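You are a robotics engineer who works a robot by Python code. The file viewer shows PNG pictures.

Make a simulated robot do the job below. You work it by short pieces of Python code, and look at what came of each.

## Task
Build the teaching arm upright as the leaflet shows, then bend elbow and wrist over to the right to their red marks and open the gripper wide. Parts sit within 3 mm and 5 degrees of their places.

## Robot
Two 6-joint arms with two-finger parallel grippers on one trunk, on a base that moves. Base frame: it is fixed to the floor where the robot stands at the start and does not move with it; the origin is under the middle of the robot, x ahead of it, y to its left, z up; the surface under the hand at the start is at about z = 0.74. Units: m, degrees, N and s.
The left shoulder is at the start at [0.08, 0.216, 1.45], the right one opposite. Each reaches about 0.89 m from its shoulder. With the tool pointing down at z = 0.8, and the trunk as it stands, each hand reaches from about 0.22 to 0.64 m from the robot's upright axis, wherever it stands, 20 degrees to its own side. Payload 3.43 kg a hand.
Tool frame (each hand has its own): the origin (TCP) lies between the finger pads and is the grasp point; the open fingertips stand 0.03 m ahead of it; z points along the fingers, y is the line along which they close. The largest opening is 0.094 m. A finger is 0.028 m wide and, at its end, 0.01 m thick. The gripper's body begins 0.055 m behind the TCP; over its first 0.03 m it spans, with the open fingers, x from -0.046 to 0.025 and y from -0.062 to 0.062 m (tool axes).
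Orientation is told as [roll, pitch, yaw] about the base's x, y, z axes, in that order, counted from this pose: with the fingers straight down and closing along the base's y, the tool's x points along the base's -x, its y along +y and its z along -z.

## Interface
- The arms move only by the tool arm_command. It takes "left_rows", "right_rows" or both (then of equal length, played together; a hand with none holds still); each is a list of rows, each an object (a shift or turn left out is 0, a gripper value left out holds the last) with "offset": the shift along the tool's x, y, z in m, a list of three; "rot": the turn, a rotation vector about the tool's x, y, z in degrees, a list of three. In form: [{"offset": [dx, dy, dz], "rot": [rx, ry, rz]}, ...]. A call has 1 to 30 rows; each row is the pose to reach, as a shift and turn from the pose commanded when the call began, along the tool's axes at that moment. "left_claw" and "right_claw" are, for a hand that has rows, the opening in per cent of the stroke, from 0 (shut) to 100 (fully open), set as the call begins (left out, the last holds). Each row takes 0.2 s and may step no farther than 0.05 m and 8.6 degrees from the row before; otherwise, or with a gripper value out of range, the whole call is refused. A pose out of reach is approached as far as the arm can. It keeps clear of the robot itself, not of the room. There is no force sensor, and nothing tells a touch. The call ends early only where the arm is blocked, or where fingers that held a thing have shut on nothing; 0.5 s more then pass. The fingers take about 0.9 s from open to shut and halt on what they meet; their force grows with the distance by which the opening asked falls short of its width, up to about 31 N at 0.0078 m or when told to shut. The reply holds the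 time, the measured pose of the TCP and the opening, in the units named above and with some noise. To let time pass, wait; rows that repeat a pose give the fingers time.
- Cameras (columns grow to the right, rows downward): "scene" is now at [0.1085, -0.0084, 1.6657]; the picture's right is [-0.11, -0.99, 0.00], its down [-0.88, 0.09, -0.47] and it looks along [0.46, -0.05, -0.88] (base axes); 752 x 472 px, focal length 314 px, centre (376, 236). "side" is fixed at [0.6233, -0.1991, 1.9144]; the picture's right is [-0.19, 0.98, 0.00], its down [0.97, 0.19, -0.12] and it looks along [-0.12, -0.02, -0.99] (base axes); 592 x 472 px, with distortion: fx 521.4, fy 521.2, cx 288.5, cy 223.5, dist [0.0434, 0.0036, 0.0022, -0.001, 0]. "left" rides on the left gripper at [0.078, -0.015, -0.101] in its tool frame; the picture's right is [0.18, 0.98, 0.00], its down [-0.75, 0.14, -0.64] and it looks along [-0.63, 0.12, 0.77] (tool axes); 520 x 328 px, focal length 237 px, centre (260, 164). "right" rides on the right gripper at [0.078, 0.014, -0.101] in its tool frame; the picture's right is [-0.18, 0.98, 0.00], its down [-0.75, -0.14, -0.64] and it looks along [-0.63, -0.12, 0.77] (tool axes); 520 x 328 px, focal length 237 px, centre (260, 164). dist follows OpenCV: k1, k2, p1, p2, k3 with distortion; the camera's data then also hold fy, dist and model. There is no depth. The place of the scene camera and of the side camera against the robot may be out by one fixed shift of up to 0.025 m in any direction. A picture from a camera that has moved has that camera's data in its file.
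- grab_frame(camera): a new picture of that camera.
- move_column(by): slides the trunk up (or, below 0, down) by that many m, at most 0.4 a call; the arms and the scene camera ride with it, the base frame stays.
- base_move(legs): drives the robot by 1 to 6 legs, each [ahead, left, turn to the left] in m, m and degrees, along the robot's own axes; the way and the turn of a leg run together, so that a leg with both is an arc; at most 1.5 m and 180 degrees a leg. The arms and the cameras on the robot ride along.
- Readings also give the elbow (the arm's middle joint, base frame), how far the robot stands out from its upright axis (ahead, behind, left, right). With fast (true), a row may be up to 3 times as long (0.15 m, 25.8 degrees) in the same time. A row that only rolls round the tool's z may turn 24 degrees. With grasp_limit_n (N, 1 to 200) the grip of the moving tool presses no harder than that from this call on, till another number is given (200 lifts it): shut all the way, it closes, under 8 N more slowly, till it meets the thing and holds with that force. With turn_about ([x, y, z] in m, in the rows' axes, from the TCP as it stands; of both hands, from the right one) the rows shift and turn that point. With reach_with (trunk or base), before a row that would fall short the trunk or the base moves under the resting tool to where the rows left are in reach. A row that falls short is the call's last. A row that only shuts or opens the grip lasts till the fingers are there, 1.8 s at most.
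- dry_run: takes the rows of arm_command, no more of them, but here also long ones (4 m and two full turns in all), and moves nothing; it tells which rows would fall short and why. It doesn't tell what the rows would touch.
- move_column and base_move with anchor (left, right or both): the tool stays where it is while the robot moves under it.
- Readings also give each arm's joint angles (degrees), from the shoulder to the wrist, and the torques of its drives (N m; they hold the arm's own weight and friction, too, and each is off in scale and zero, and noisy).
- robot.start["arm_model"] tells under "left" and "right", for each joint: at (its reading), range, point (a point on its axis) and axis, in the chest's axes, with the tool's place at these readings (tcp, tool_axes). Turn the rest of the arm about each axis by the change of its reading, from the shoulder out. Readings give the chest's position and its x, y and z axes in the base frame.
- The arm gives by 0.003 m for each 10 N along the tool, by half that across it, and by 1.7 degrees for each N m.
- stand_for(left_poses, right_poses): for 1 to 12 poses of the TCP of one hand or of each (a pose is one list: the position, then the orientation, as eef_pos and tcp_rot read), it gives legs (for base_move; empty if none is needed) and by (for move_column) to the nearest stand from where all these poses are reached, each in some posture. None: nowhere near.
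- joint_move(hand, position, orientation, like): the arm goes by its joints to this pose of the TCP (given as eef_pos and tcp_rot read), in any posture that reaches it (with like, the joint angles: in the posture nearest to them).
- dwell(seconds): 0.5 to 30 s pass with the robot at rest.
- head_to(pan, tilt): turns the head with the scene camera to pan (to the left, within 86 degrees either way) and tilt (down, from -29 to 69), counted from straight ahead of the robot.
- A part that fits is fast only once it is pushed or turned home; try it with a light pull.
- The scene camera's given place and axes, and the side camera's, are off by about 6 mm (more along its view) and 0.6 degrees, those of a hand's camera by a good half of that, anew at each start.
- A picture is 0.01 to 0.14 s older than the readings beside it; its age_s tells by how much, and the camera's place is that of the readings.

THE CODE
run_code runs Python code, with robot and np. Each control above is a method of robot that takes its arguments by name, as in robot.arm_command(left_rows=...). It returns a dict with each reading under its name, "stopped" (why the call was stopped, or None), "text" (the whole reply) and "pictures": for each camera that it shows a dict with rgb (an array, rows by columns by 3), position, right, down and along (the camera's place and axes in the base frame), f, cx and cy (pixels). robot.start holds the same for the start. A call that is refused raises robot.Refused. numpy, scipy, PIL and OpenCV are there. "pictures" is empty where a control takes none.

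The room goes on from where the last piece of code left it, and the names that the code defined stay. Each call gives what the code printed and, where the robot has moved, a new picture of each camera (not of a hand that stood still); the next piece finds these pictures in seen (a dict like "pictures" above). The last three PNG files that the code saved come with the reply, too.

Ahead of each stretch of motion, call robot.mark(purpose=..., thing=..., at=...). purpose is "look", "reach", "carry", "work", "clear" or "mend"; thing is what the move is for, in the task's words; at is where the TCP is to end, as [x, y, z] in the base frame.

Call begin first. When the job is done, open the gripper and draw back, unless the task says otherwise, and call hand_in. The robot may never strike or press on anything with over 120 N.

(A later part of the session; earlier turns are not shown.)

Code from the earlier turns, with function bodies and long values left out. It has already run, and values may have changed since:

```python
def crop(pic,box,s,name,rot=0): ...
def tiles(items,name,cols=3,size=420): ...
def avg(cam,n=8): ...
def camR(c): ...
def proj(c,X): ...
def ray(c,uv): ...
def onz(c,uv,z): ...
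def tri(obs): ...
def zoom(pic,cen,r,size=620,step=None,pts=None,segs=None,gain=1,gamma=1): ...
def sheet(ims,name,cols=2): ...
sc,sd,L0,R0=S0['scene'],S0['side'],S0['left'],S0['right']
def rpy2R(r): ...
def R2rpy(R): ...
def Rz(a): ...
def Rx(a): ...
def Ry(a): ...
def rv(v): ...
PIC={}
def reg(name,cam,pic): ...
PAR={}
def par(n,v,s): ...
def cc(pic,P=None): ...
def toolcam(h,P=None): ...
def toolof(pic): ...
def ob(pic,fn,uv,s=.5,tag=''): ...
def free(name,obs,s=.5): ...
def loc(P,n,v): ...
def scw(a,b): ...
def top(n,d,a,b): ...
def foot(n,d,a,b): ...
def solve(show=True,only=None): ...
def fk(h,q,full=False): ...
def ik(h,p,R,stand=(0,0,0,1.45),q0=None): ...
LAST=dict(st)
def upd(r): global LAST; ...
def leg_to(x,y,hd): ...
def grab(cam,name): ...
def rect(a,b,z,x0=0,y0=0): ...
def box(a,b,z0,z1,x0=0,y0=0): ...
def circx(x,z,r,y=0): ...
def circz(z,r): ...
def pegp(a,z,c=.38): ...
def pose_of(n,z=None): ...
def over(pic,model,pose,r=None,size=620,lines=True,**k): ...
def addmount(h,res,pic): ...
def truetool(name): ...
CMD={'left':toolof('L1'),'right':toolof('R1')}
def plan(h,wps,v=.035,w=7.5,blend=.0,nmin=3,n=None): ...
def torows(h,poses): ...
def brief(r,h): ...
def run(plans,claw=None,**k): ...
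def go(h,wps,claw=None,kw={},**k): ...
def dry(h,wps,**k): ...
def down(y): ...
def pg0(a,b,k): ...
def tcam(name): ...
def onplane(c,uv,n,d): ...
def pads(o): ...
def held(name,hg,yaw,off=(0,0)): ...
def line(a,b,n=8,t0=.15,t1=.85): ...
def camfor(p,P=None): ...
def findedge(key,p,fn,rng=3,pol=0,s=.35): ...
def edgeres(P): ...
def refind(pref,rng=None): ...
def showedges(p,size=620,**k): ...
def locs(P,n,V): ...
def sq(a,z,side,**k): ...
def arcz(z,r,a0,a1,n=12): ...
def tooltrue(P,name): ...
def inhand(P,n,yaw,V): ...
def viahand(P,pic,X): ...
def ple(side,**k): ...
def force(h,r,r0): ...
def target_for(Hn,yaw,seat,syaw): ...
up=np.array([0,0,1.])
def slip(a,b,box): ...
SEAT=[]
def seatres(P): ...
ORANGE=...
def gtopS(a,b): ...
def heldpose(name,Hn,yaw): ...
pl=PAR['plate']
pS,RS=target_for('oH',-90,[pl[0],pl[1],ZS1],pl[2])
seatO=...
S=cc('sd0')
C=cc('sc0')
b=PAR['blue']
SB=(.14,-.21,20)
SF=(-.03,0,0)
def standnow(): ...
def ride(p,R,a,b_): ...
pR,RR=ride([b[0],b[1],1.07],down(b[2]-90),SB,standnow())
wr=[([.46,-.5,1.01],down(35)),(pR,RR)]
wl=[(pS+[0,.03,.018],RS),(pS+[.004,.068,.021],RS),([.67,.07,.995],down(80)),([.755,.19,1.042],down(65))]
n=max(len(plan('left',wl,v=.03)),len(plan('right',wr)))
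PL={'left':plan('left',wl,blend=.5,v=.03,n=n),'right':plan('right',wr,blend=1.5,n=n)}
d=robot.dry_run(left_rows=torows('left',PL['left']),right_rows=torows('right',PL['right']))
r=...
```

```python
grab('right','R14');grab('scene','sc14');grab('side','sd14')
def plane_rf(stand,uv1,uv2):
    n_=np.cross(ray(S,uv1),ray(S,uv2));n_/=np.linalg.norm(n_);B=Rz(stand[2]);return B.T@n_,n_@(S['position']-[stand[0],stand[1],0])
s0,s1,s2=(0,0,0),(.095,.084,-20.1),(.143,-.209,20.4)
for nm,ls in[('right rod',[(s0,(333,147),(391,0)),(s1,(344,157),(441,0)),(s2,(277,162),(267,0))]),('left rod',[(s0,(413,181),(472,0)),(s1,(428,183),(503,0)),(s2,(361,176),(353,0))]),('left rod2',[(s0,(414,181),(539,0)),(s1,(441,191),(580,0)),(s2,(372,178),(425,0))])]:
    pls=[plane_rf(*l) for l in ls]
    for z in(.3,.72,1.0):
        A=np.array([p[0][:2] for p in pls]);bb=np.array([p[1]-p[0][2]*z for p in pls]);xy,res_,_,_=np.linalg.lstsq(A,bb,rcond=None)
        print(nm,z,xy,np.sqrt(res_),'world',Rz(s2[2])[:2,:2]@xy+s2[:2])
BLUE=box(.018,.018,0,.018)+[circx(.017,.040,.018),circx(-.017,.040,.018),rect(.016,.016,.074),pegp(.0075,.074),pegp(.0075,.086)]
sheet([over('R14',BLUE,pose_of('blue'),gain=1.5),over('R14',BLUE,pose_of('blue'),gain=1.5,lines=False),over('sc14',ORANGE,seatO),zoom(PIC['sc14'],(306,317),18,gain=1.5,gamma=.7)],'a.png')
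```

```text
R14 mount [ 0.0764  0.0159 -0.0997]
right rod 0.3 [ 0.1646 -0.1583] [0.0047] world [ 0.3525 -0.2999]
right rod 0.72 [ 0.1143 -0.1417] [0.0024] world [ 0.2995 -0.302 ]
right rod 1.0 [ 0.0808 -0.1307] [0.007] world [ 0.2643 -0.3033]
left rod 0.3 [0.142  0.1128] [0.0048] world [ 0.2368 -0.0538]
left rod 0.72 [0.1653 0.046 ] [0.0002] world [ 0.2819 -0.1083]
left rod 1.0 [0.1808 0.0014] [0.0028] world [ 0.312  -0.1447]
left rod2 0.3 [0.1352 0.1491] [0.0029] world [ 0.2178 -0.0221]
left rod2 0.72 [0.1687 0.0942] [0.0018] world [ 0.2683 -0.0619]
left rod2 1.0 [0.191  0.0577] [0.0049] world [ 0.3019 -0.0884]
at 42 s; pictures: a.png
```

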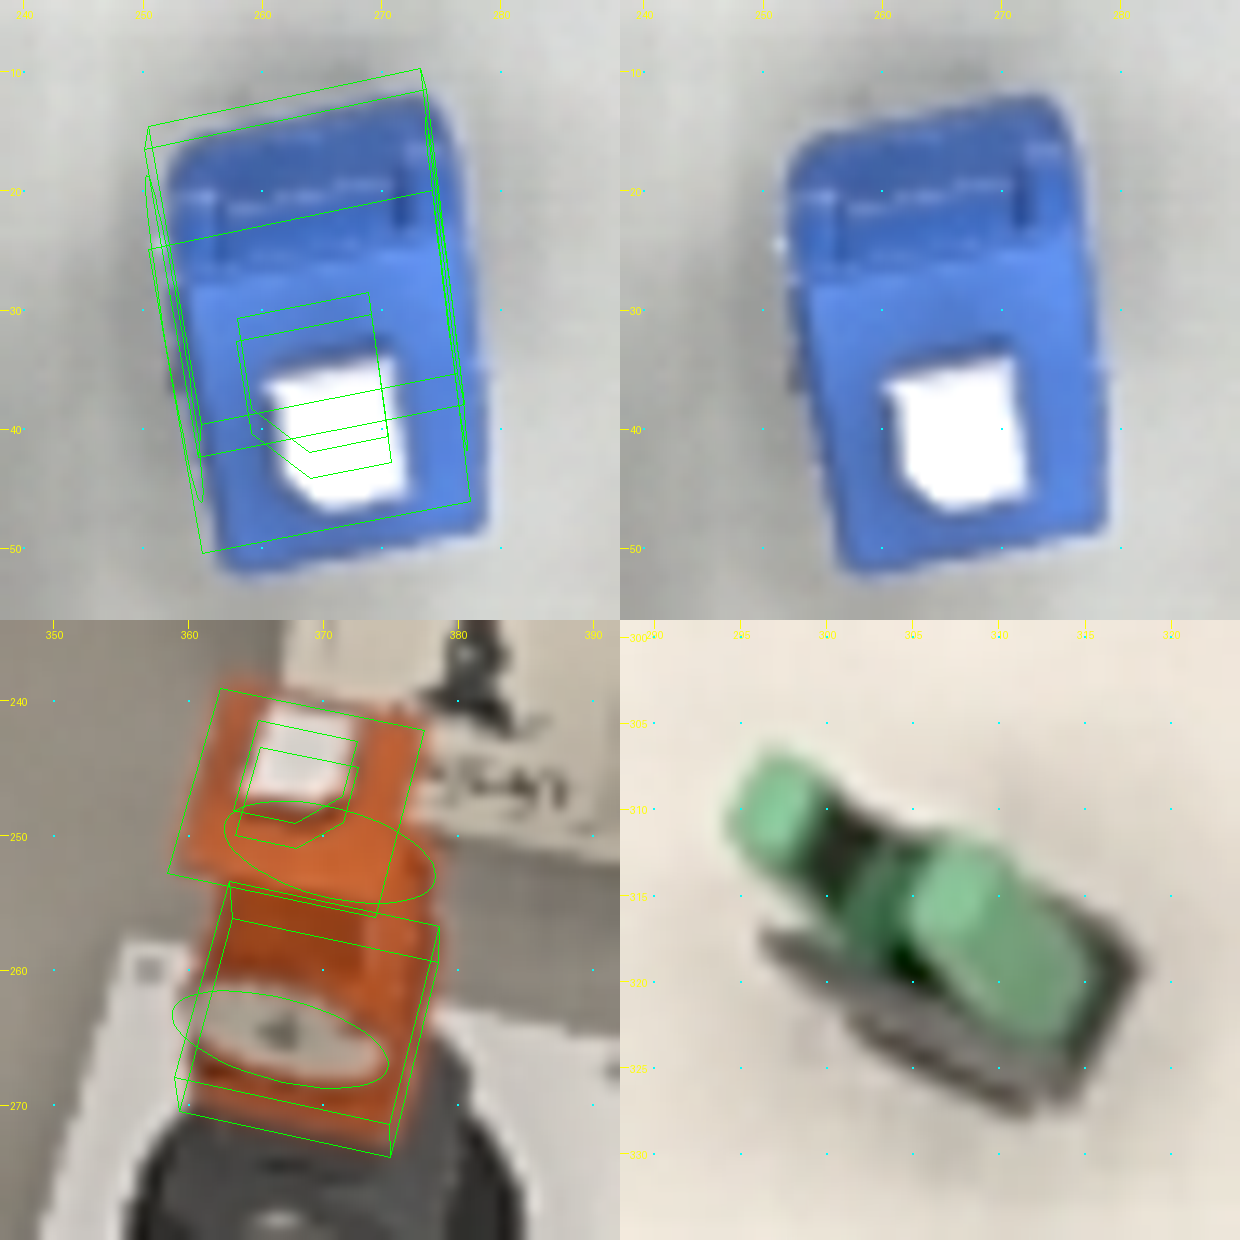

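```python
for p,a,b_,uv in[('R14',-1,1,(253.5,28)),('R14',1,1,(277.3,24.3)),('R14',1,-1,(279.2,48.8)),('R14',-1,-1,(256.6,52.7))]: ob(p,top('blue','b_d',a,b_),uv,.5,'btop')
r=upd(robot.move_column(by=-.19));print(r['stopped'],r['right_eef_pos'],r['left_eef_pos'],r['chest position'])
grab('right','R15');print(toolof('R15')[0],R2rpy(toolof('R15')[1]))
solve(show=['blue','b_d'],only=['blue','b_d','b_f','n_R14','n_L13'])
sheet([over('R15',BLUE,pose_of('blue'),gain=1.5),over('R15',BLUE,pose_of('blue'),gain=1.5,lines=False)],'a.png')
```

```text
None [0.8721, -0.5583, 0.882] [0.5775, 0.298, 0.8518] [0.1442, -0.2089, 1.2602]
R15 mount [ 0.0776  0.0141 -0.0995]
[ 0.8716 -0.558   0.8805] [ 0.0537  0.0012 99.3939]
blue [  0.8647  -0.5582 187.2163] +- [0.0006 0.0006 0.7866]
b_d [0.0156 0.0793] +- [0.0002 0.0015]
rms 0.5223246481369409
at 45 s; pictures: scene, right, left, side, a.png
```

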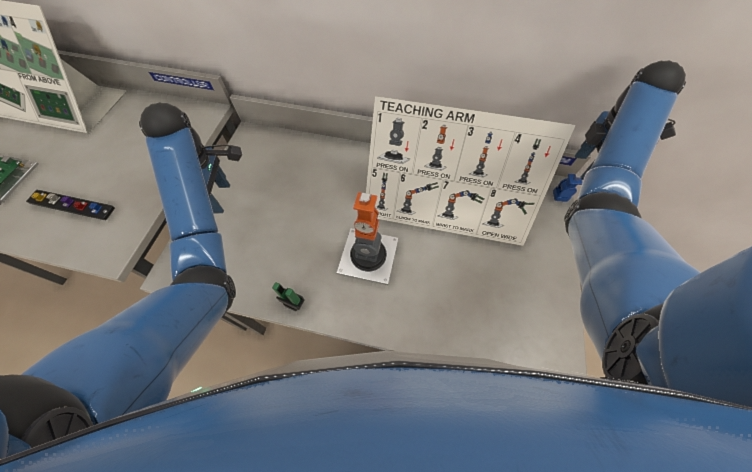

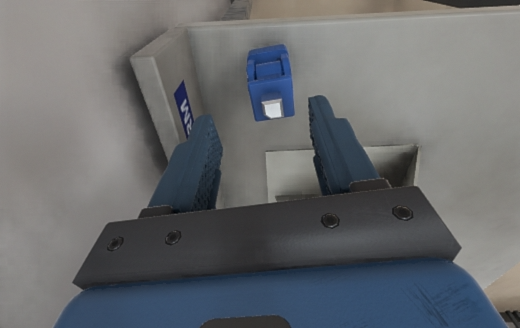

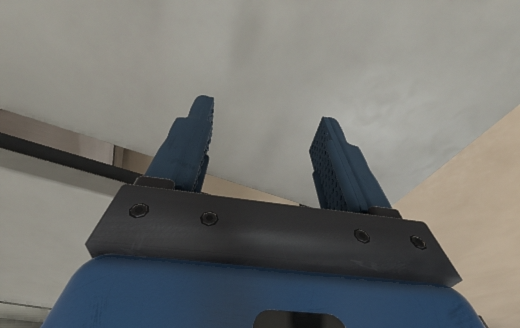

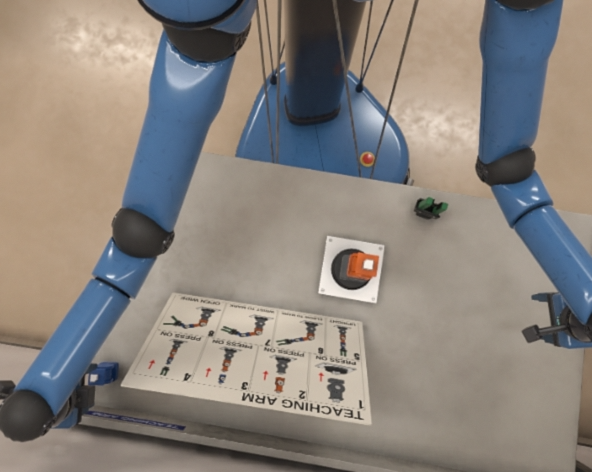

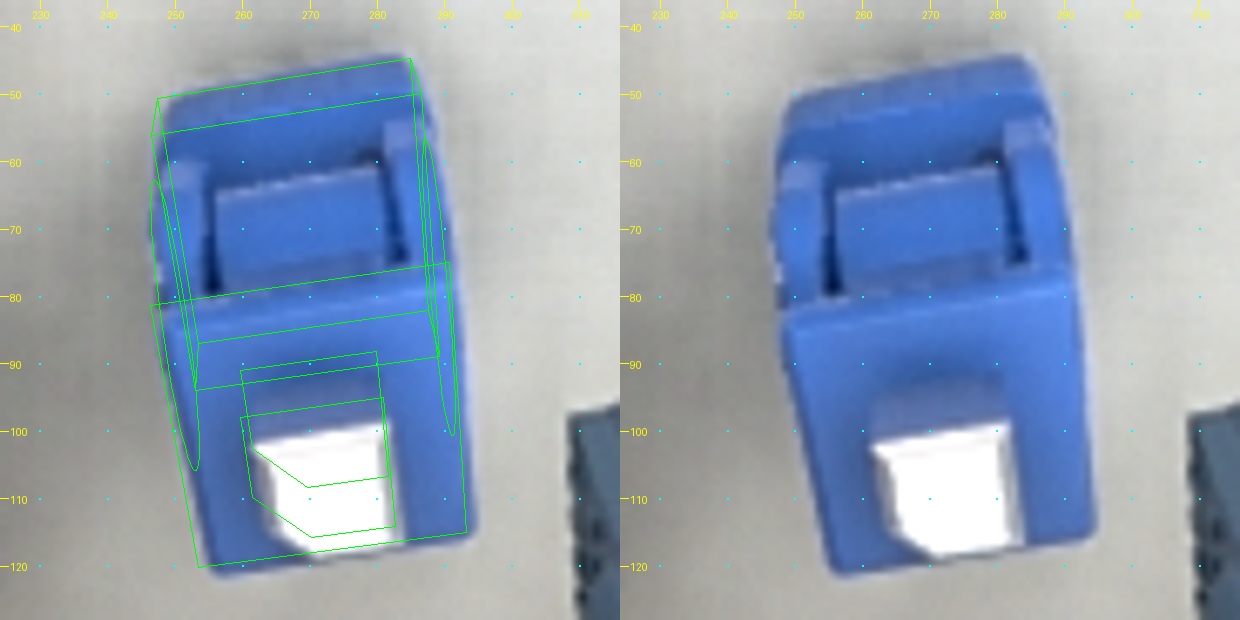

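```python
grab('scene','sc15')
for p,a,b_,uv in[('R15',-1,1,(248.3,83.8)),('R15',1,1,(291.6,77.8)),('R15',1,-1,(295,115.8)),('R15',-1,-1,(255.2,122))]: ob(p,top('blue','b_d',a,b_),uv,.5,'btop')
par('b_fe',.018,.0007)
findedge('bf15','R15',lambda P:locs(P,'blue',sq(P['b_fe'][0],P['zt'][0],'+y')),2.5)
findedge('bf14','R14',lambda P:locs(P,'blue',sq(P['b_fe'][0],P['zt'][0],'+y')),2)
solve(show=['blue','b_d','b_fe','zt','n_R14','n_R15','t_right','r_right','plate','peg0','g_d','o_d','oH'])
zt=PAR['zt'][0];b=PAR['blue'];CMD['right']=truetool('R15');print(CMD['right'][0])
wp=[([b[0],b[1],.86],down(b[2]-90)),([b[0],b[1],zt+.058],down(b[2]-90))]
d=robot.dry_run(right_rows=torows('right',plan('right',wp,v=.022,blend=.3)));print(d['text'])
if 'every row' in d['text']:
    r=go('right',wp,v=.022,blend=.3)
    grab('right','R16');print(toolof('R16')[0],R2rpy(toolof('R16')[1]))
    hb=PAR['b_d'][1]
    BLUE=box(.018,.018,0,.018)+[circx(.017,.040,.018),circx(-.017,.040,.018),rect(.0156,.0156,hb),pegp(.007,hb),pegp(.007,hb+.012)]
    sheet([over('R16',BLUE,pose_of('blue'),gain=1.5),over('R16',BLUE,pose_of('blue'),gain=1.5,lines=False)],'a.png')
```

```text
t_right [-0.0008  0.0005  0.001 ] +- [0.0002 0.0004 0.0006]
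r_right [-0.073   0.0214 -0.1693] +- [0.0842 0.0765 0.0648]
plate [ 0.5534 -0.0831  1.2716] +- [0.0003 0.0003 0.0817]
zt [0.7378] +- [0.0008]
g_d [0.0216 0.1053] +- [0.0001 0.0004]
o_d [0.0186 0.1081] +- [0.0001 0.0006]
blue [  0.864   -0.5581 187.7965] +- [0.0005 0.0007 0.4302]
b_d [0.0155 0.0775] +- [0.0001 0.0013]
peg0 [ 0.0133  0.768   0.7799 -0.0464] +- [0.0001 0.0007 0.0007 0.4726]
oH [ 0.0016  0.0004  0.0788 -0.2213  0.1711 -0.0184] +- [0.0003 0.0003 0.0006 0.1755 0.1725 0.2581]
n_R14 [ 0.0002 -0.0004 -0.0001 -0.0034 -0.0044  0.0006] +- [0.0005 0.0006 0.0007 0.0386 0.039  0.0399]
n_R15 [ 0.0002  0.0002  0.0002  0.0017 -0.0019 -0.002 ] +- [0.0005 0.0006 0.0007 0.0395 0.0398 0.0399]
b_fe [0.0187] +- [0.0005]
rms 0.5263778050297144
[ 0.8718 -0.5578  0.8807]
every row is in reach
t 46.3 stopped None right [0.865, -0.557, 0.7956] [0.3, 0.0, 97.9] open 0.058 
  q [37.3, 44.2, 0.0, 47.9, 0.0, -92.3, -114.9] tau [-1.55, 20.6, -0.23, 7.66, -0.08, -0.23, 0.2] chest [0.1447, -0.2088, 1.2601] cmd [ 0.864  -0.5581  0.7958] [ 0.   0.  97.8]
R16 mount [ 0.0784  0.0154 -0.1005]
[ 0.8636 -0.5575  0.7952] [ 0.2555 -0.0582 97.9437]
at 46 s; pictures: scene, right, side, a.png
```

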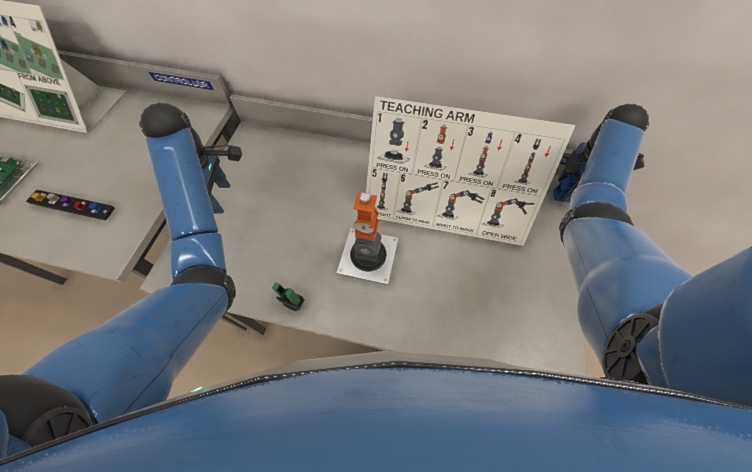

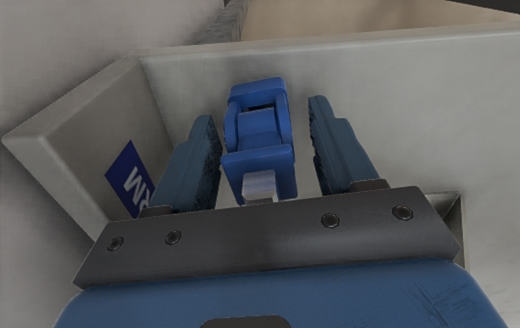

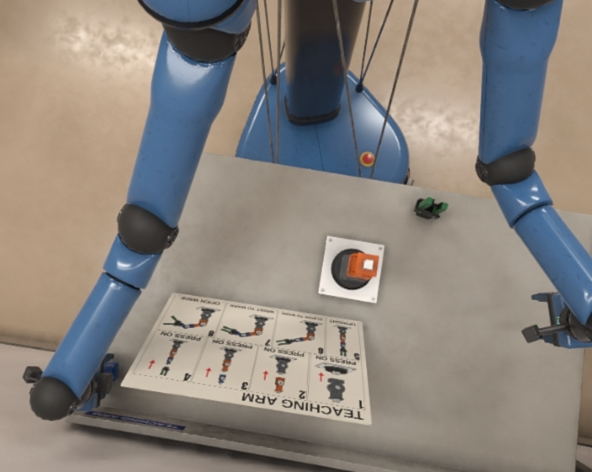

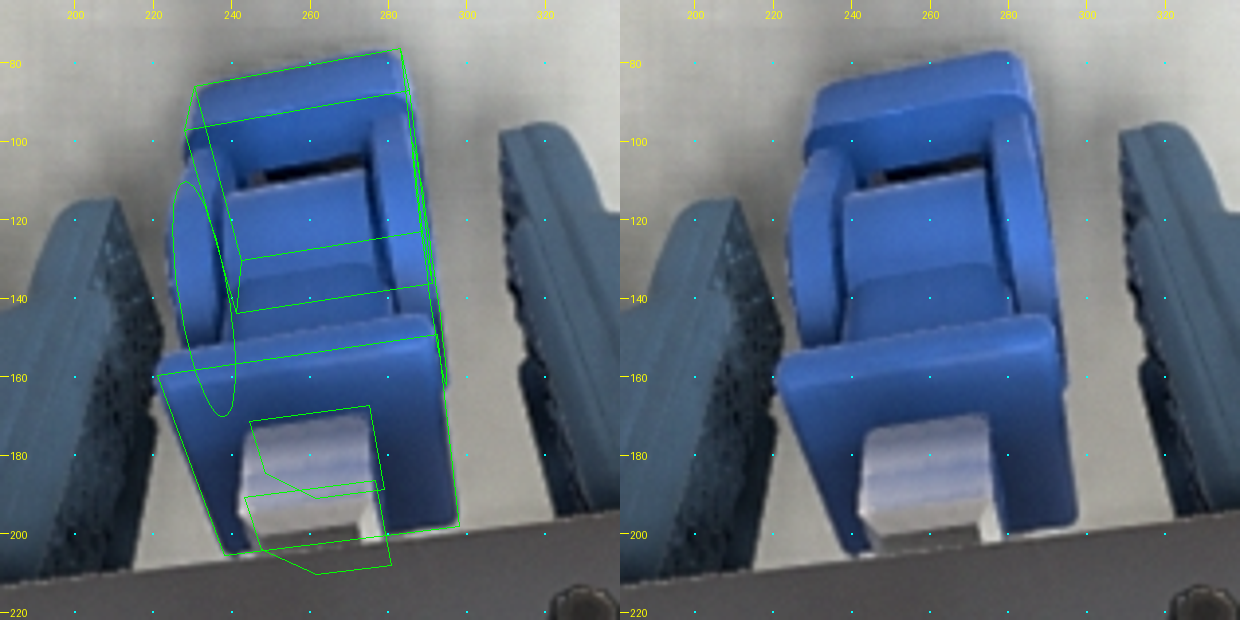

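```python
for p,a,b_,uv in[('R16',-1,1,(220.5,161)),('R16',1,1,(292,150.5)),('R16',1,-1,(298,197.8))]: ob(p,top('blue','b_d',a,b_),uv,.8,'btop')
findedge('bf16','R16',lambda P:locs(P,'blue',sq(P['b_fe'][0],P['zt'][0],'+y')),2.5)
r=run({'right':[CMD['right']]},{'right':0})
grab('right','R17')
if .028<r['right_opening']<.04:
    robot.mark(purpose='carry',thing='blue wrist part onto the elbow peg',at=[float(pl[0]),float(pl[1]),1.039])
    r=upd(robot.move_column(by=.244));print(r['stopped'],r['right_eef_pos'],r['right_opening'],r['chest position'],r['trunk travel left (down, up)'])
    grab('right','R18');print('slip',slip('R17','R18',(235,100,285,195)))
    sheet([zoom(PIC['R17'],(260,140),80,gain=1.5),zoom(PIC['R18'],(260,140),80,gain=1.5)],'a.png')
crop(PIC['sc15'],(340,90,590,290),5,'b.png')
```

```text
t 47.3 stopped None right [0.8646, -0.557, 0.796] [0.2, -0.1, 97.6] open 0.0383 
  q [37.3, 44.2, 0.0, 48.0, -0.1, -92.4, -114.5] tau [-1.3, 20.42, -0.29, 7.25, -0.1, -0.24, 0.17] chest [0.1446, -0.2087, 1.2602] cmd [ 0.864  -0.5581  0.7958] [ 0.   0.  97.8]
R17 mount [ 0.078   0.016  -0.1014]
None [0.8647, -0.5586, 1.0395] 0.0383 [0.1443, -0.21, 1.5039] [-0.835, 0.005]
R18 mount [ 0.0776  0.0165 -0.1009]
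slip (0.76, array([-0.1 , -3.11]))
at 51 s; pictures: scene, right, left, side, a.png, b.png
```

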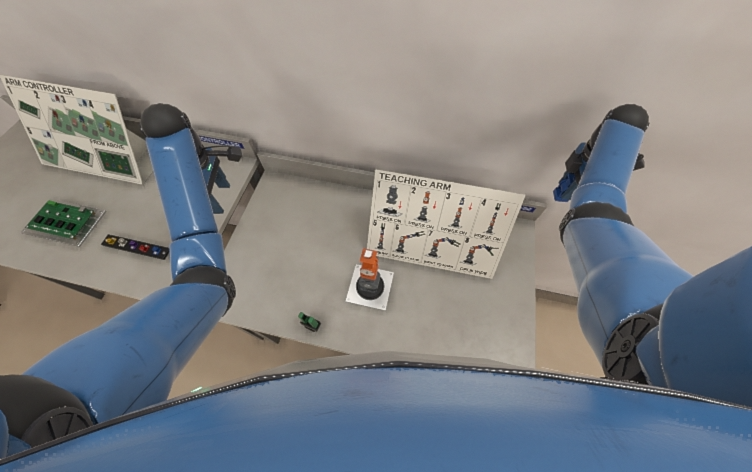

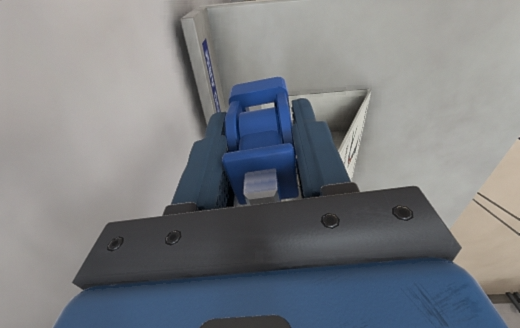

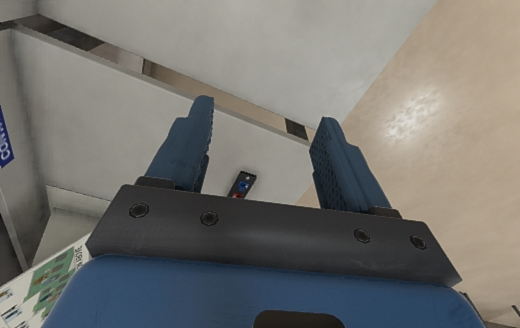

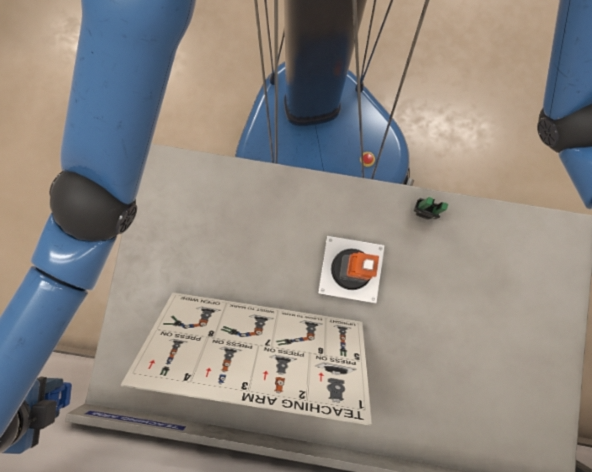

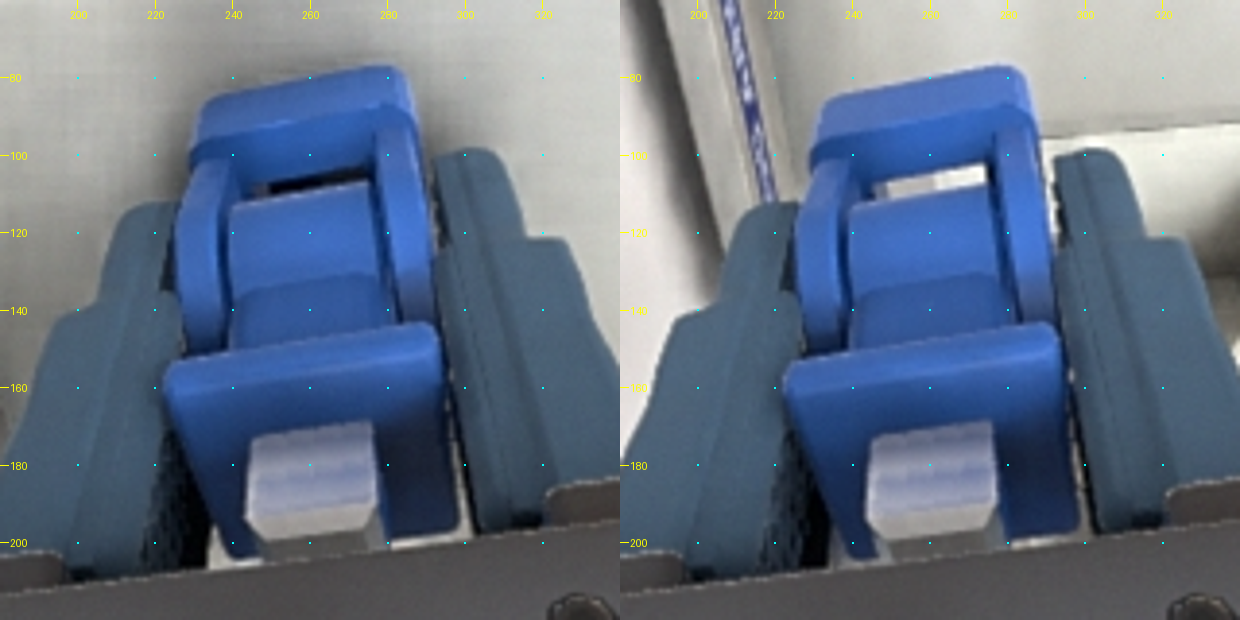

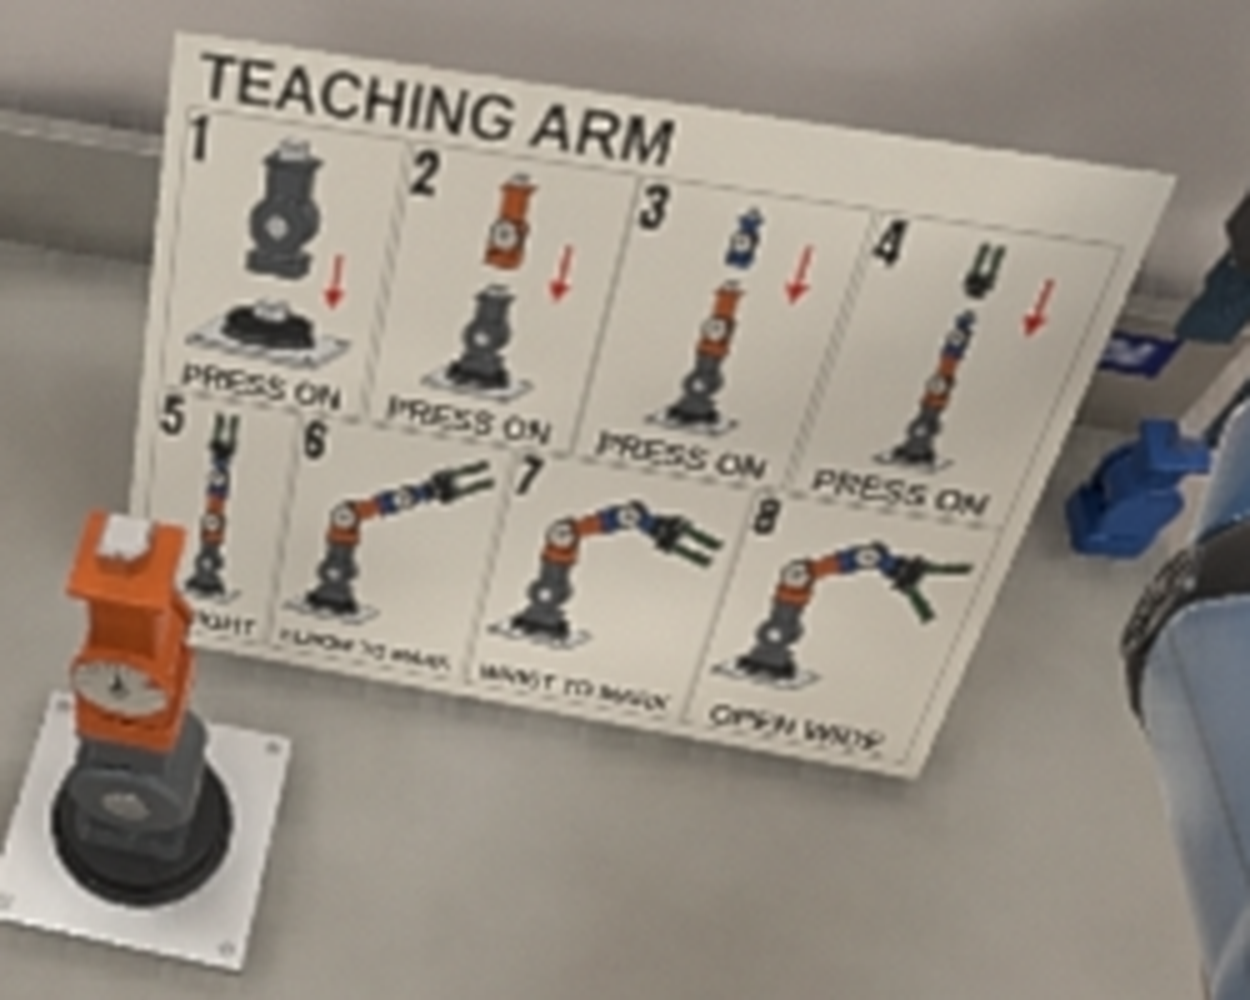

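```python
pl=PAR['plate'];RH=Rz(pl[2])@np.array([[0,0,1],[0,1,0],[-1,0,0.]]);AX=Rz(pl[2])@[1,0,0];EY=Rz(pl[2])@[0,1,0]
def dirv(t): return rv(AX*t)@up
E0=np.array([pl[0],pl[1],.918])
for SF_ in[(-.03,0,0),(-.02,.0,0),(0,.03,5),(0.0,0,8)]:
    s=SF_+(1.504,);print(s)
    print(' blue',ik('right',[pl[0],pl[1],1.085],down(-88.7),s),' green',ik('left',[pl[0],pl[1],1.155],down(-88.7),s),ik('left',[.394,.054,.787],down(81),s))
    W=E0+.103*dirv(60)
    for nm,p,t in[('e0',E0+.04*dirv(0),0),('e60',E0+.04*dirv(60),60),('w0',W+.04*dirv(60),60),('w45',W+.04*dirv(105),105),('g',W+.11*dirv(105),105)]:
        print('  ',nm,ik('right',p-.015*AX,rv(AX*t)@RH,s,q0=[-20,10,0,50,0,40,0]))
```

```text
(-0.03, 0, 0, 1.504)
 blue (array([ -15.,   30.,    0.,   82.,    0., -112.,  103.]), 0.0)  green (array([ -31.,   44.,    0.,   69.,    0., -113.,  -58.]), 0.0) (array([-25.,  11.,   0.,  55.,   0., -66., 106.]), 0.0)
   e0 (array([-24.,   2.,   0.,  59.,  41.,  36., -35.]), 0.0)
   e60 (array([-18.,   3.,   0.,  54.,  29.,  37.,  36.]), 0.0)
   w0 (array([-1., -5.,  0., 74., -1., 21., 61.]), 0.0)
   w45 (array([  0.,  -2.,   0.,  64.,  -3.,  28., 107.]), 0.0)
   g (array([ 13.,   2.,   0.,  56., -26.,  35., 126.]), 0.0)
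(-0.02, 0.0, 0, 1.504)
 blue (array([ -15.,   28.,    0.,   84.,    0., -113.,  104.]), 0.0)  green (array([ -31.,   43.,    0.,   72.,    0., -114.,  -58.]), 0.0) (array([-26.,   9.,   0.,  57.,   0., -67., 107.]), 0.0)
   e0 (array([-25.,   1.,   0.,  61.,  43.,  36., -37.]), 0.0)
   e60 (array([-19.,   1.,   0.,  56.,  30.,  37.,  35.]), 0.0)
   w0 (array([-1., -7.,  0., 75., -1., 21., 61.]), 0.0)
   w45 (array([  0.,  -4.,   0.,  66.,  -3.,  28., 107.]), 0.0)
   g (array([ 14.,   0.,   0.,  58., -27.,  35., 127.]), 0.0)
(0, 0.03, 5, 1.504)
 blue (array([  -7.,   20.,    0.,   96.,    0., -115.,  100.]), 6.3)  green (array([ -39.,   46.,    0.,   65.,    0., -111.,  -55.]), 0.0) (array([-36.,  13.,   0.,  53.,   0., -65., 112.]), 0.0)
   e0 (array([-16.,  -8.,   0.,  70.,  37.,  34., -32.]), 0.0)
   e60 (array([-8., -7.,  0., 64., 21., 34., 42.]), 0.0)
   w0 (array([ 13., -12.,   0.,  80., -24.,  24.,  82.]), 0.0)
   w45 (array([ 14.,  -9.,   0.,  71., -21.,  30., 124.]), 0.0)
   g (array([ 29.,  -4.,   0.,  62., -42.,  40., 139.]), 0.0)
(0.0, 0, 8, 1.504)
 blue (array([  -7.,   19.,    0.,   98.,    0., -115.,  104.]), 7.5)  green (array([ -39.,   45.,    0.,   67.,    0., -112.,  -57.]), 0.0) (array([-34.,  12.,   0.,  54.,   0., -66., 107.]), 0.0)
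   e0 (array([-19.,  -8.,   0.,  69.,  46.,  37., -39.]), 0.0)
   e60 (array([-12.,  -7.,   0.,  65.,  31.,  37.,  34.]), 0.0)
   w0 (array([ 10., -14.,   0.,  82., -10.,  22.,  69.]), 0.0)
   w45 (array([ 11., -11.,   0.,  73., -10.,  28., 114.]), 0.0)
   g (array([ 27.,  -7.,   0.,  65., -36.,  37., 135.]), 0.0)
at 51 s; pictures: none, as the robot has not moved
```

```python
r=upd(robot.base_move(legs=[leg_to(*SF)]));print(r['stopped'],r['right_eef_pos'],r['right_tcp_rot'],r['left_eef_pos'],r['robot x, y, heading'],r['chest position'])
grab('right','R19');grab('left','L19');CMD['right']=toolof('R19');CMD['left']=toolof('L19')
hb_=toolof('R17')[0][2]-zt
par('bH',[0,0,hb_,0,0,0],np.array([.001,.0005,.001,.3,.3,.3]))
findedge('bf','T:R19',lambda P:inhand(P,'bH',90,sq(P['b_fe'][0],0,'+y')),3)
for a_,b_,uv in[(-1,1,(222,161)),(1,1,(293.8,150.6)),(1,-1,(298.8,197.6))]: ob('Tright',lambda P,a=a_,b=b_:inhand(P,'bH',90,[a*P['b_d'][0],b*P['b_d'][0],P['b_d'][1]]),uv,1.,'bHtop')
solve(show=['bH','blue','b_d','b_fe'],only=['bH','blue','b_d','b_fe','n_R16','n_R15','n_R14'])
ZS2=PAR['peg0'][1]+PAR['g_d'][1]+PAR['o_d'][1]
pS,RS=target_for('bH',90,[pl[0],pl[1],ZS2],pl[2]);print(pS,R2rpy(RS))
y0=R2rpy(CMD['right'][1])[2]
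wp=[([.56,-.30,1.078],down(y0-95)),(pS+up*.042,RS),(pS+up*.024,RS)]
d=robot.dry_run(right_rows=torows('right',plan('right',wp,v=.025,blend=.6)));print(d['text'])
if 'every row' in d['text'] and not r['stopped']:
    r=go('right',wp,v=.025,blend=.6);rfree=dict(LAST)
    grab('right','R20');print(toolof('R20')[0],R2rpy(toolof('R20')[1]))
    ZS1=PAR['peg0'][1]+PAR['g_d'][1];seatO=(np.array([pl[0],pl[1],ZS1]),Rz(pl[2]))
    M=ORANGE+[rect(.0647,.0647,PAR['pl_w'][1]-ZS1)]
    sheet([over('R20',M,seatO,gain=1.3),over('R20',M,seatO,gain=1.3,lines=False)],'a.png')
```

```text
None [0.5278, -0.5711, 1.0385] [0.1, -0.1, 77.4] [0.5513, 0.3327, 1.0965] [-0.0273, 0.0062, 0.3] [-0.0305, 0.0029, 1.5032]
R19 mount [ 0.0772  0.0134 -0.1002]
L19 mount [ 0.0772 -0.0145 -0.0988]
blue [  0.864   -0.558  188.0012] +- [0.0004 0.0004 0.3462]
b_d [0.0155 0.0778] +- [0.0001 0.0006]
b_fe [0.0187] +- [0.0003]
bH [ 0.0002  0.0001  0.058   0.0774  0.1771 -0.0236] +- [0.0004 0.0004 0.0007 0.246  0.2571 0.2759]
rms 0.5299163699263758
[ 0.5532 -0.0831  1.0393] [  0.0774  -0.1771 -88.7521]
every row is in reach
t 59.2 stopped None right [0.5521, -0.0811, 1.065] [-0.1, -0.2, -88.8] open 0.0383 
  q [-14.0, 28.5, 0.0, 80.2, -0.2, -108.7, 103.0] tau [-1.4, 17.74, -0.32, 7.79, 0.0, -0.24, 0.15] chest [-0.0305, 0.0068, 1.5038] cmd [ 0.5532 -0.0831  1.0633] [  0.1  -0.2 -88.8]
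R20 mount [ 0.0774  0.0132 -0.0994]
[ 0.5514 -0.0817  1.0633] [ -0.0698  -0.1693 -88.7406]
at 59 s; pictures: scene, right, left, side, a.png
```

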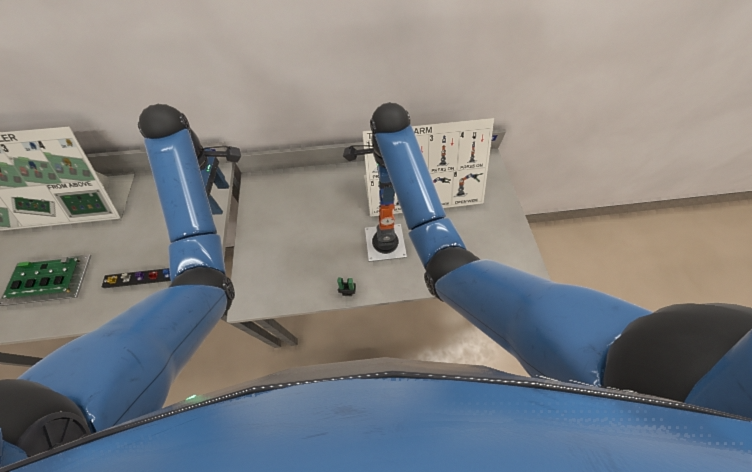

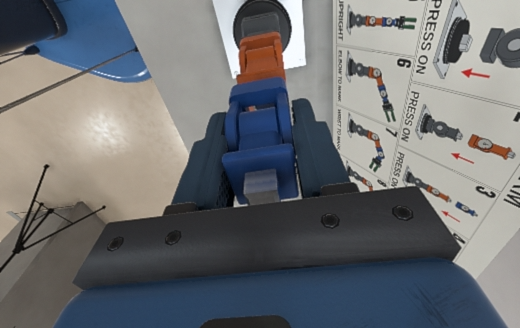

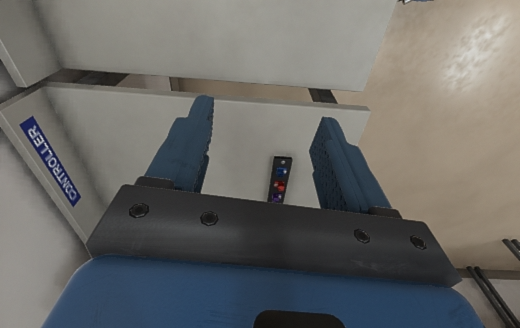

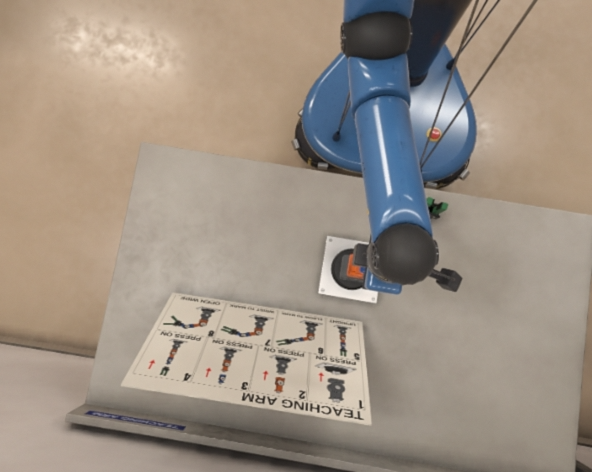

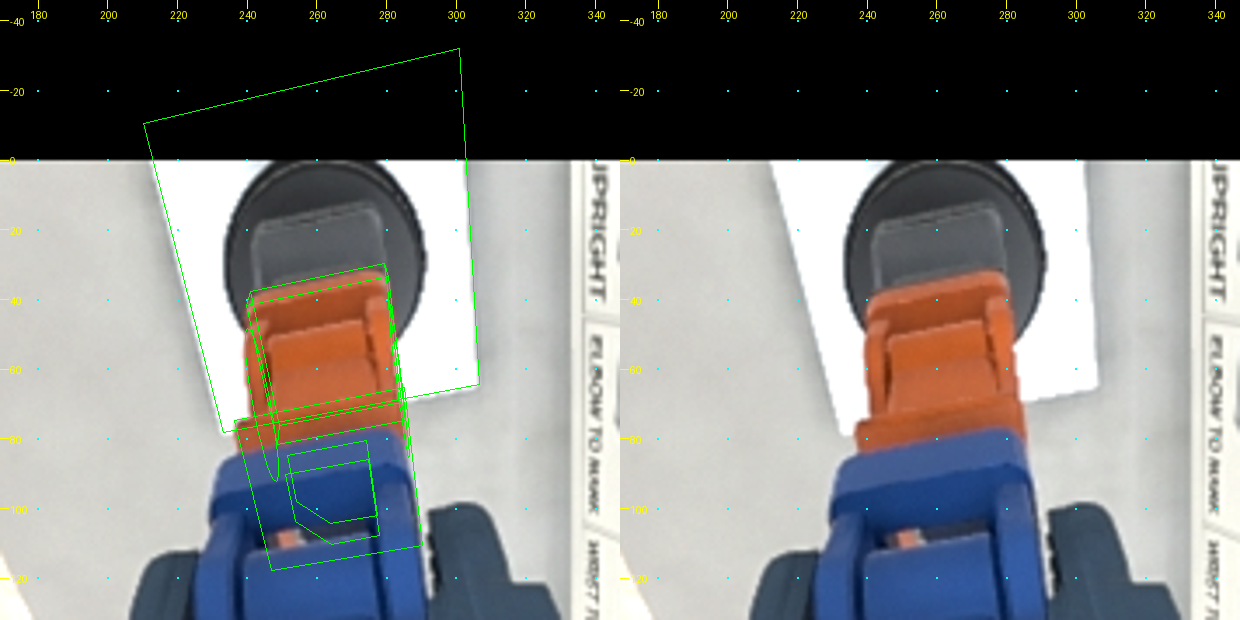

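```python
findedge('R20+x','R20',ple('+x',t0=.05,t1=.65),2.5);findedge('R20-x','R20',ple('-x',t0=.2,t1=.95),2.5);findedge('R20-y','R20',ple('-y',t0=.8,t1=.97),2.5)
findedge('gS20','R20',lambda P:locs(P,'plate',sq(P['g_fe'][0],P['peg0'][1],'+y')),1.8)
findedge('oS20','R20',lambda P:locs(P,'plate',sq(P['o_fe'][0],P['peg0'][1]+P['g_d'][1],'+y')),2.5)
solve(show=['n_R20','plate','bH','t_right','r_right'])
print('tool',truetool('R20')[0],'foot',heldpose('R20','bH',90)[0])
pl=PAR['plate'];ZS1=PAR['peg0'][1]+PAR['g_d'][1];seatO=(np.array([pl[0],pl[1],ZS1]),Rz(pl[2]))
FL=[rect(.0186,.0186,.1081),rect(.0186,.0186,.1041)]
sheet([showedges('R20',gamma=.8),over('R20',FL,seatO,gain=1.3),over('R20',FL,seatO,gain=1.3,lines=False),over('sd14',FL+[pegp(.009,.120)],seatO)],'a.png')
crop(PIC['R20'],(330,0,440,200),7,'b.png',90)
```

```text
t_right [-0.0009  0.0005  0.001 ] +- [0.0002 0.0004 0.0006]
r_right [-0.0405  0.0319 -0.1596] +- [0.0727 0.0694 0.0636]
plate [ 0.5533 -0.0831  1.2554] +- [0.0003 0.0002 0.0794]
bH [ 0.0002  0.0001  0.0581  0.0754  0.1691 -0.0237] +- [0.0005 0.0004 0.0008 0.2477 0.2599 0.2761]
n_R20 [ 0.0006  0.0003 -0.0001  0.0104 -0.0125  0.0061] +- [0.0005 0.0005 0.0006 0.0385 0.0389 0.0399]
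rms 0.5306589195202541
tool [ 0.552  -0.0814  1.0632] foot [ 0.5521 -0.0813  1.0051]
R20 {'R20+x': (0.17, 8), 'R20-x': (0.06, 8), 'R20-y': (-0.25, 8), 'gS20': (-0.13, 8), 'oS20': (0.0, 8)}
at 59 s; pictures: a.png, b.png
```

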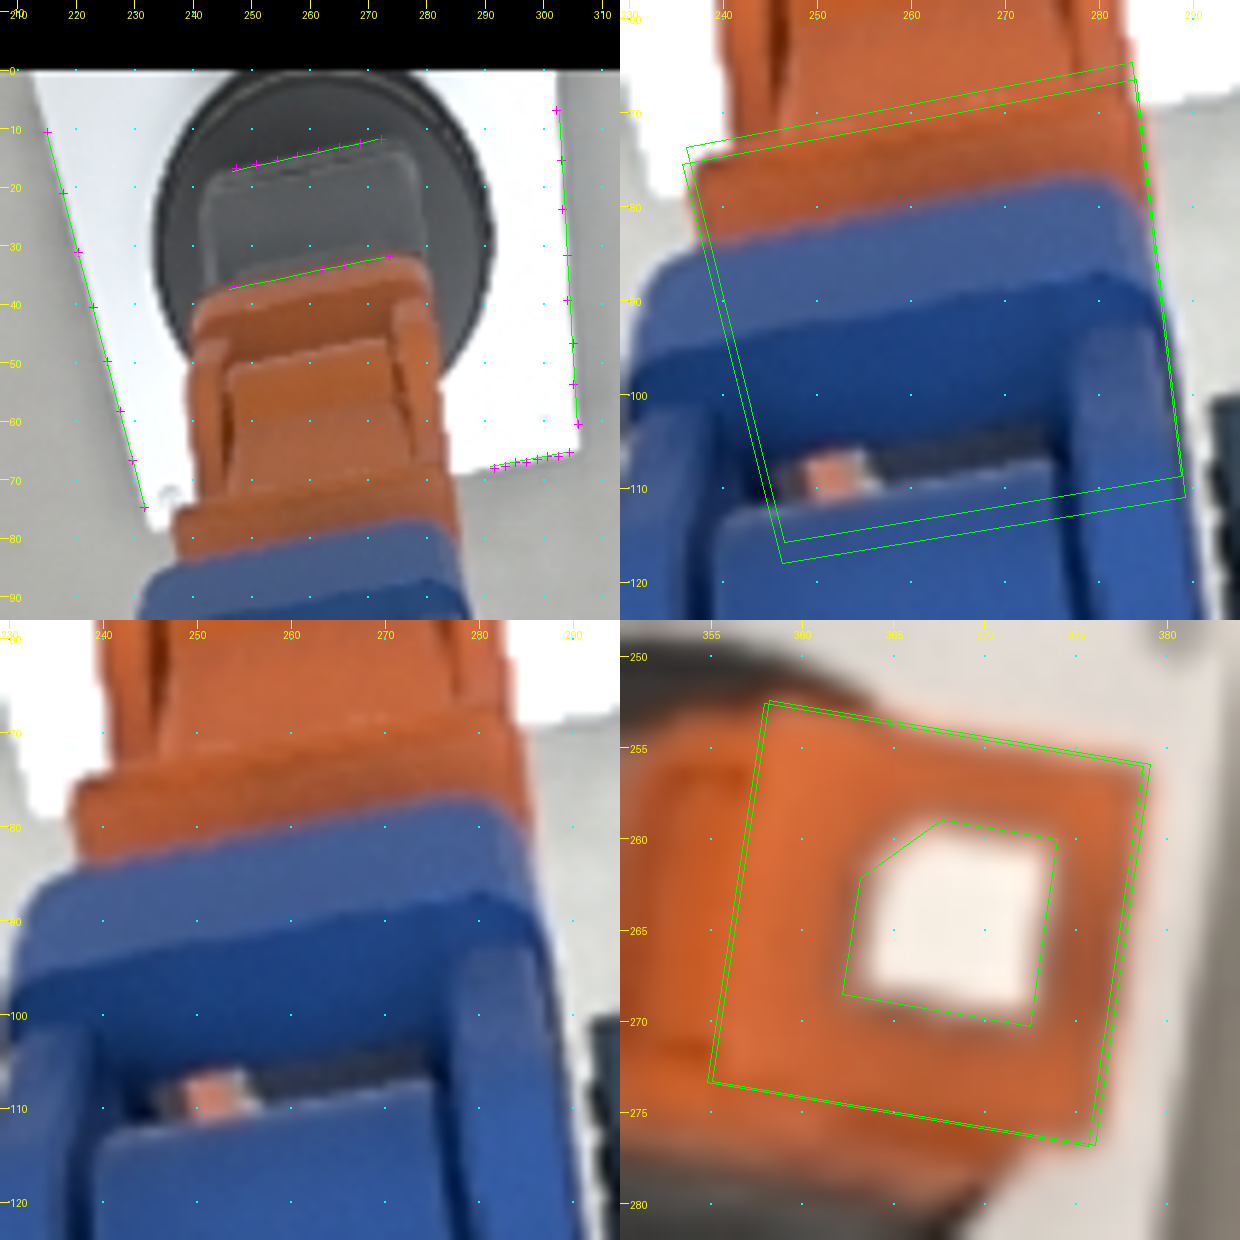

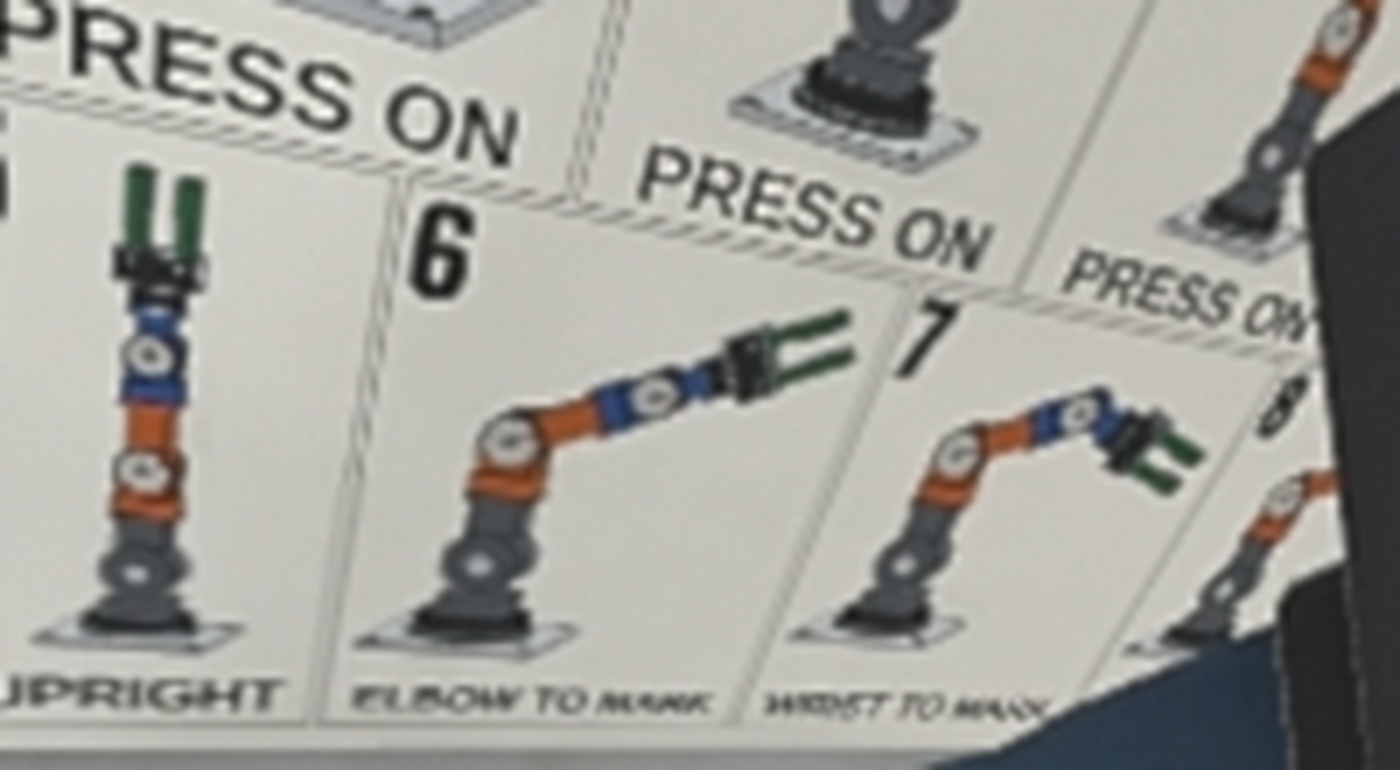

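```python
ZS2=PAR['peg0'][1]+PAR['g_d'][1]+PAR['o_d'][1]
CMD['right']=truetool('R20');pS,RS=target_for('bH',90,[pl[0],pl[1],ZS2],pl[2]);print(pS,R2rpy(RS))
r=go('right',[(pS+up*.018,RS),(pS+up*.006,RS)],v=.006);print(force('right',r,rfree))
grab('right','R21');print(toolof('R21')[0],R2rpy(toolof('R21')[1]))
lag=(toolof('R21')[0][2]+r['right_eef_pos'][2])/2-CMD['right'][0][2];print('lag',lag)
if lag<.003 and not r['stopped']:
    robot.mark(purpose='work',thing='press the blue wrist part home',at=[float(x) for x in pS])
    r=go('right',[(pS-up*.007,RS)],v=.004);print(force('right',r,rfree))
    grab('right','R22');print(toolof('R22')[0],R2rpy(toolof('R22')[1]))
    print('slip',slip('R20','R22',(235,120,285,195)))
    sheet([over('R22',ORANGE,seatO,gain=1.3),over('R22',ORANGE,seatO,gain=1.3,lines=False)],'a.png')
```

```text
[ 0.5531 -0.0832  1.0394] [  0.0754  -0.1691 -88.7685]
t 60.6 stopped None right [0.5547, -0.0844, 1.0467] [-0.2, -0.2, -88.8] open 0.0383 
  q [-13.7, 28.2, 0.0, 77.6, -0.2, -105.8, 102.7] tau [-1.43, 17.3, -0.3, 7.83, -0.05, -0.1, 0.21] chest [-0.0306, 0.0068, 1.5038] cmd [ 0.5531 -0.0832  1.0454] [  0.1  -0.2 -88.8]
[ 2.4  0.5 -1.3]
R21 mount [ 0.0779  0.0129 -0.1005]
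[ 0.5538 -0.0846  1.0463] [ -0.1265  -0.2474 -88.7457]
lag 0.001095744434798318
t 62.0 stopped None right [0.5528, -0.0844, 1.0408] [0.3, -0.2, -88.8] open 0.0383 
  q [-13.7, 28.0, 0.0, 76.5, -0.3, -104.4, 102.7] tau [-1.96, 11.95, -0.47, 3.52, 0.24, 0.26, 0.16] chest [-0.0333, 0.0069, 1.5036] cmd [ 0.5531 -0.0832  1.0324] [  0.1  -0.2 -88.8]
[-5.7 -2.5 16.6]
R22 mount [ 0.078   0.0142 -0.1006]
[ 0.553  -0.0845  1.0405] [  0.1977  -0.2503 -88.6603]
slip (0.997, array([ 0.05, -0.15]))
at 62 s; pictures: scene, right, side, a.png
```

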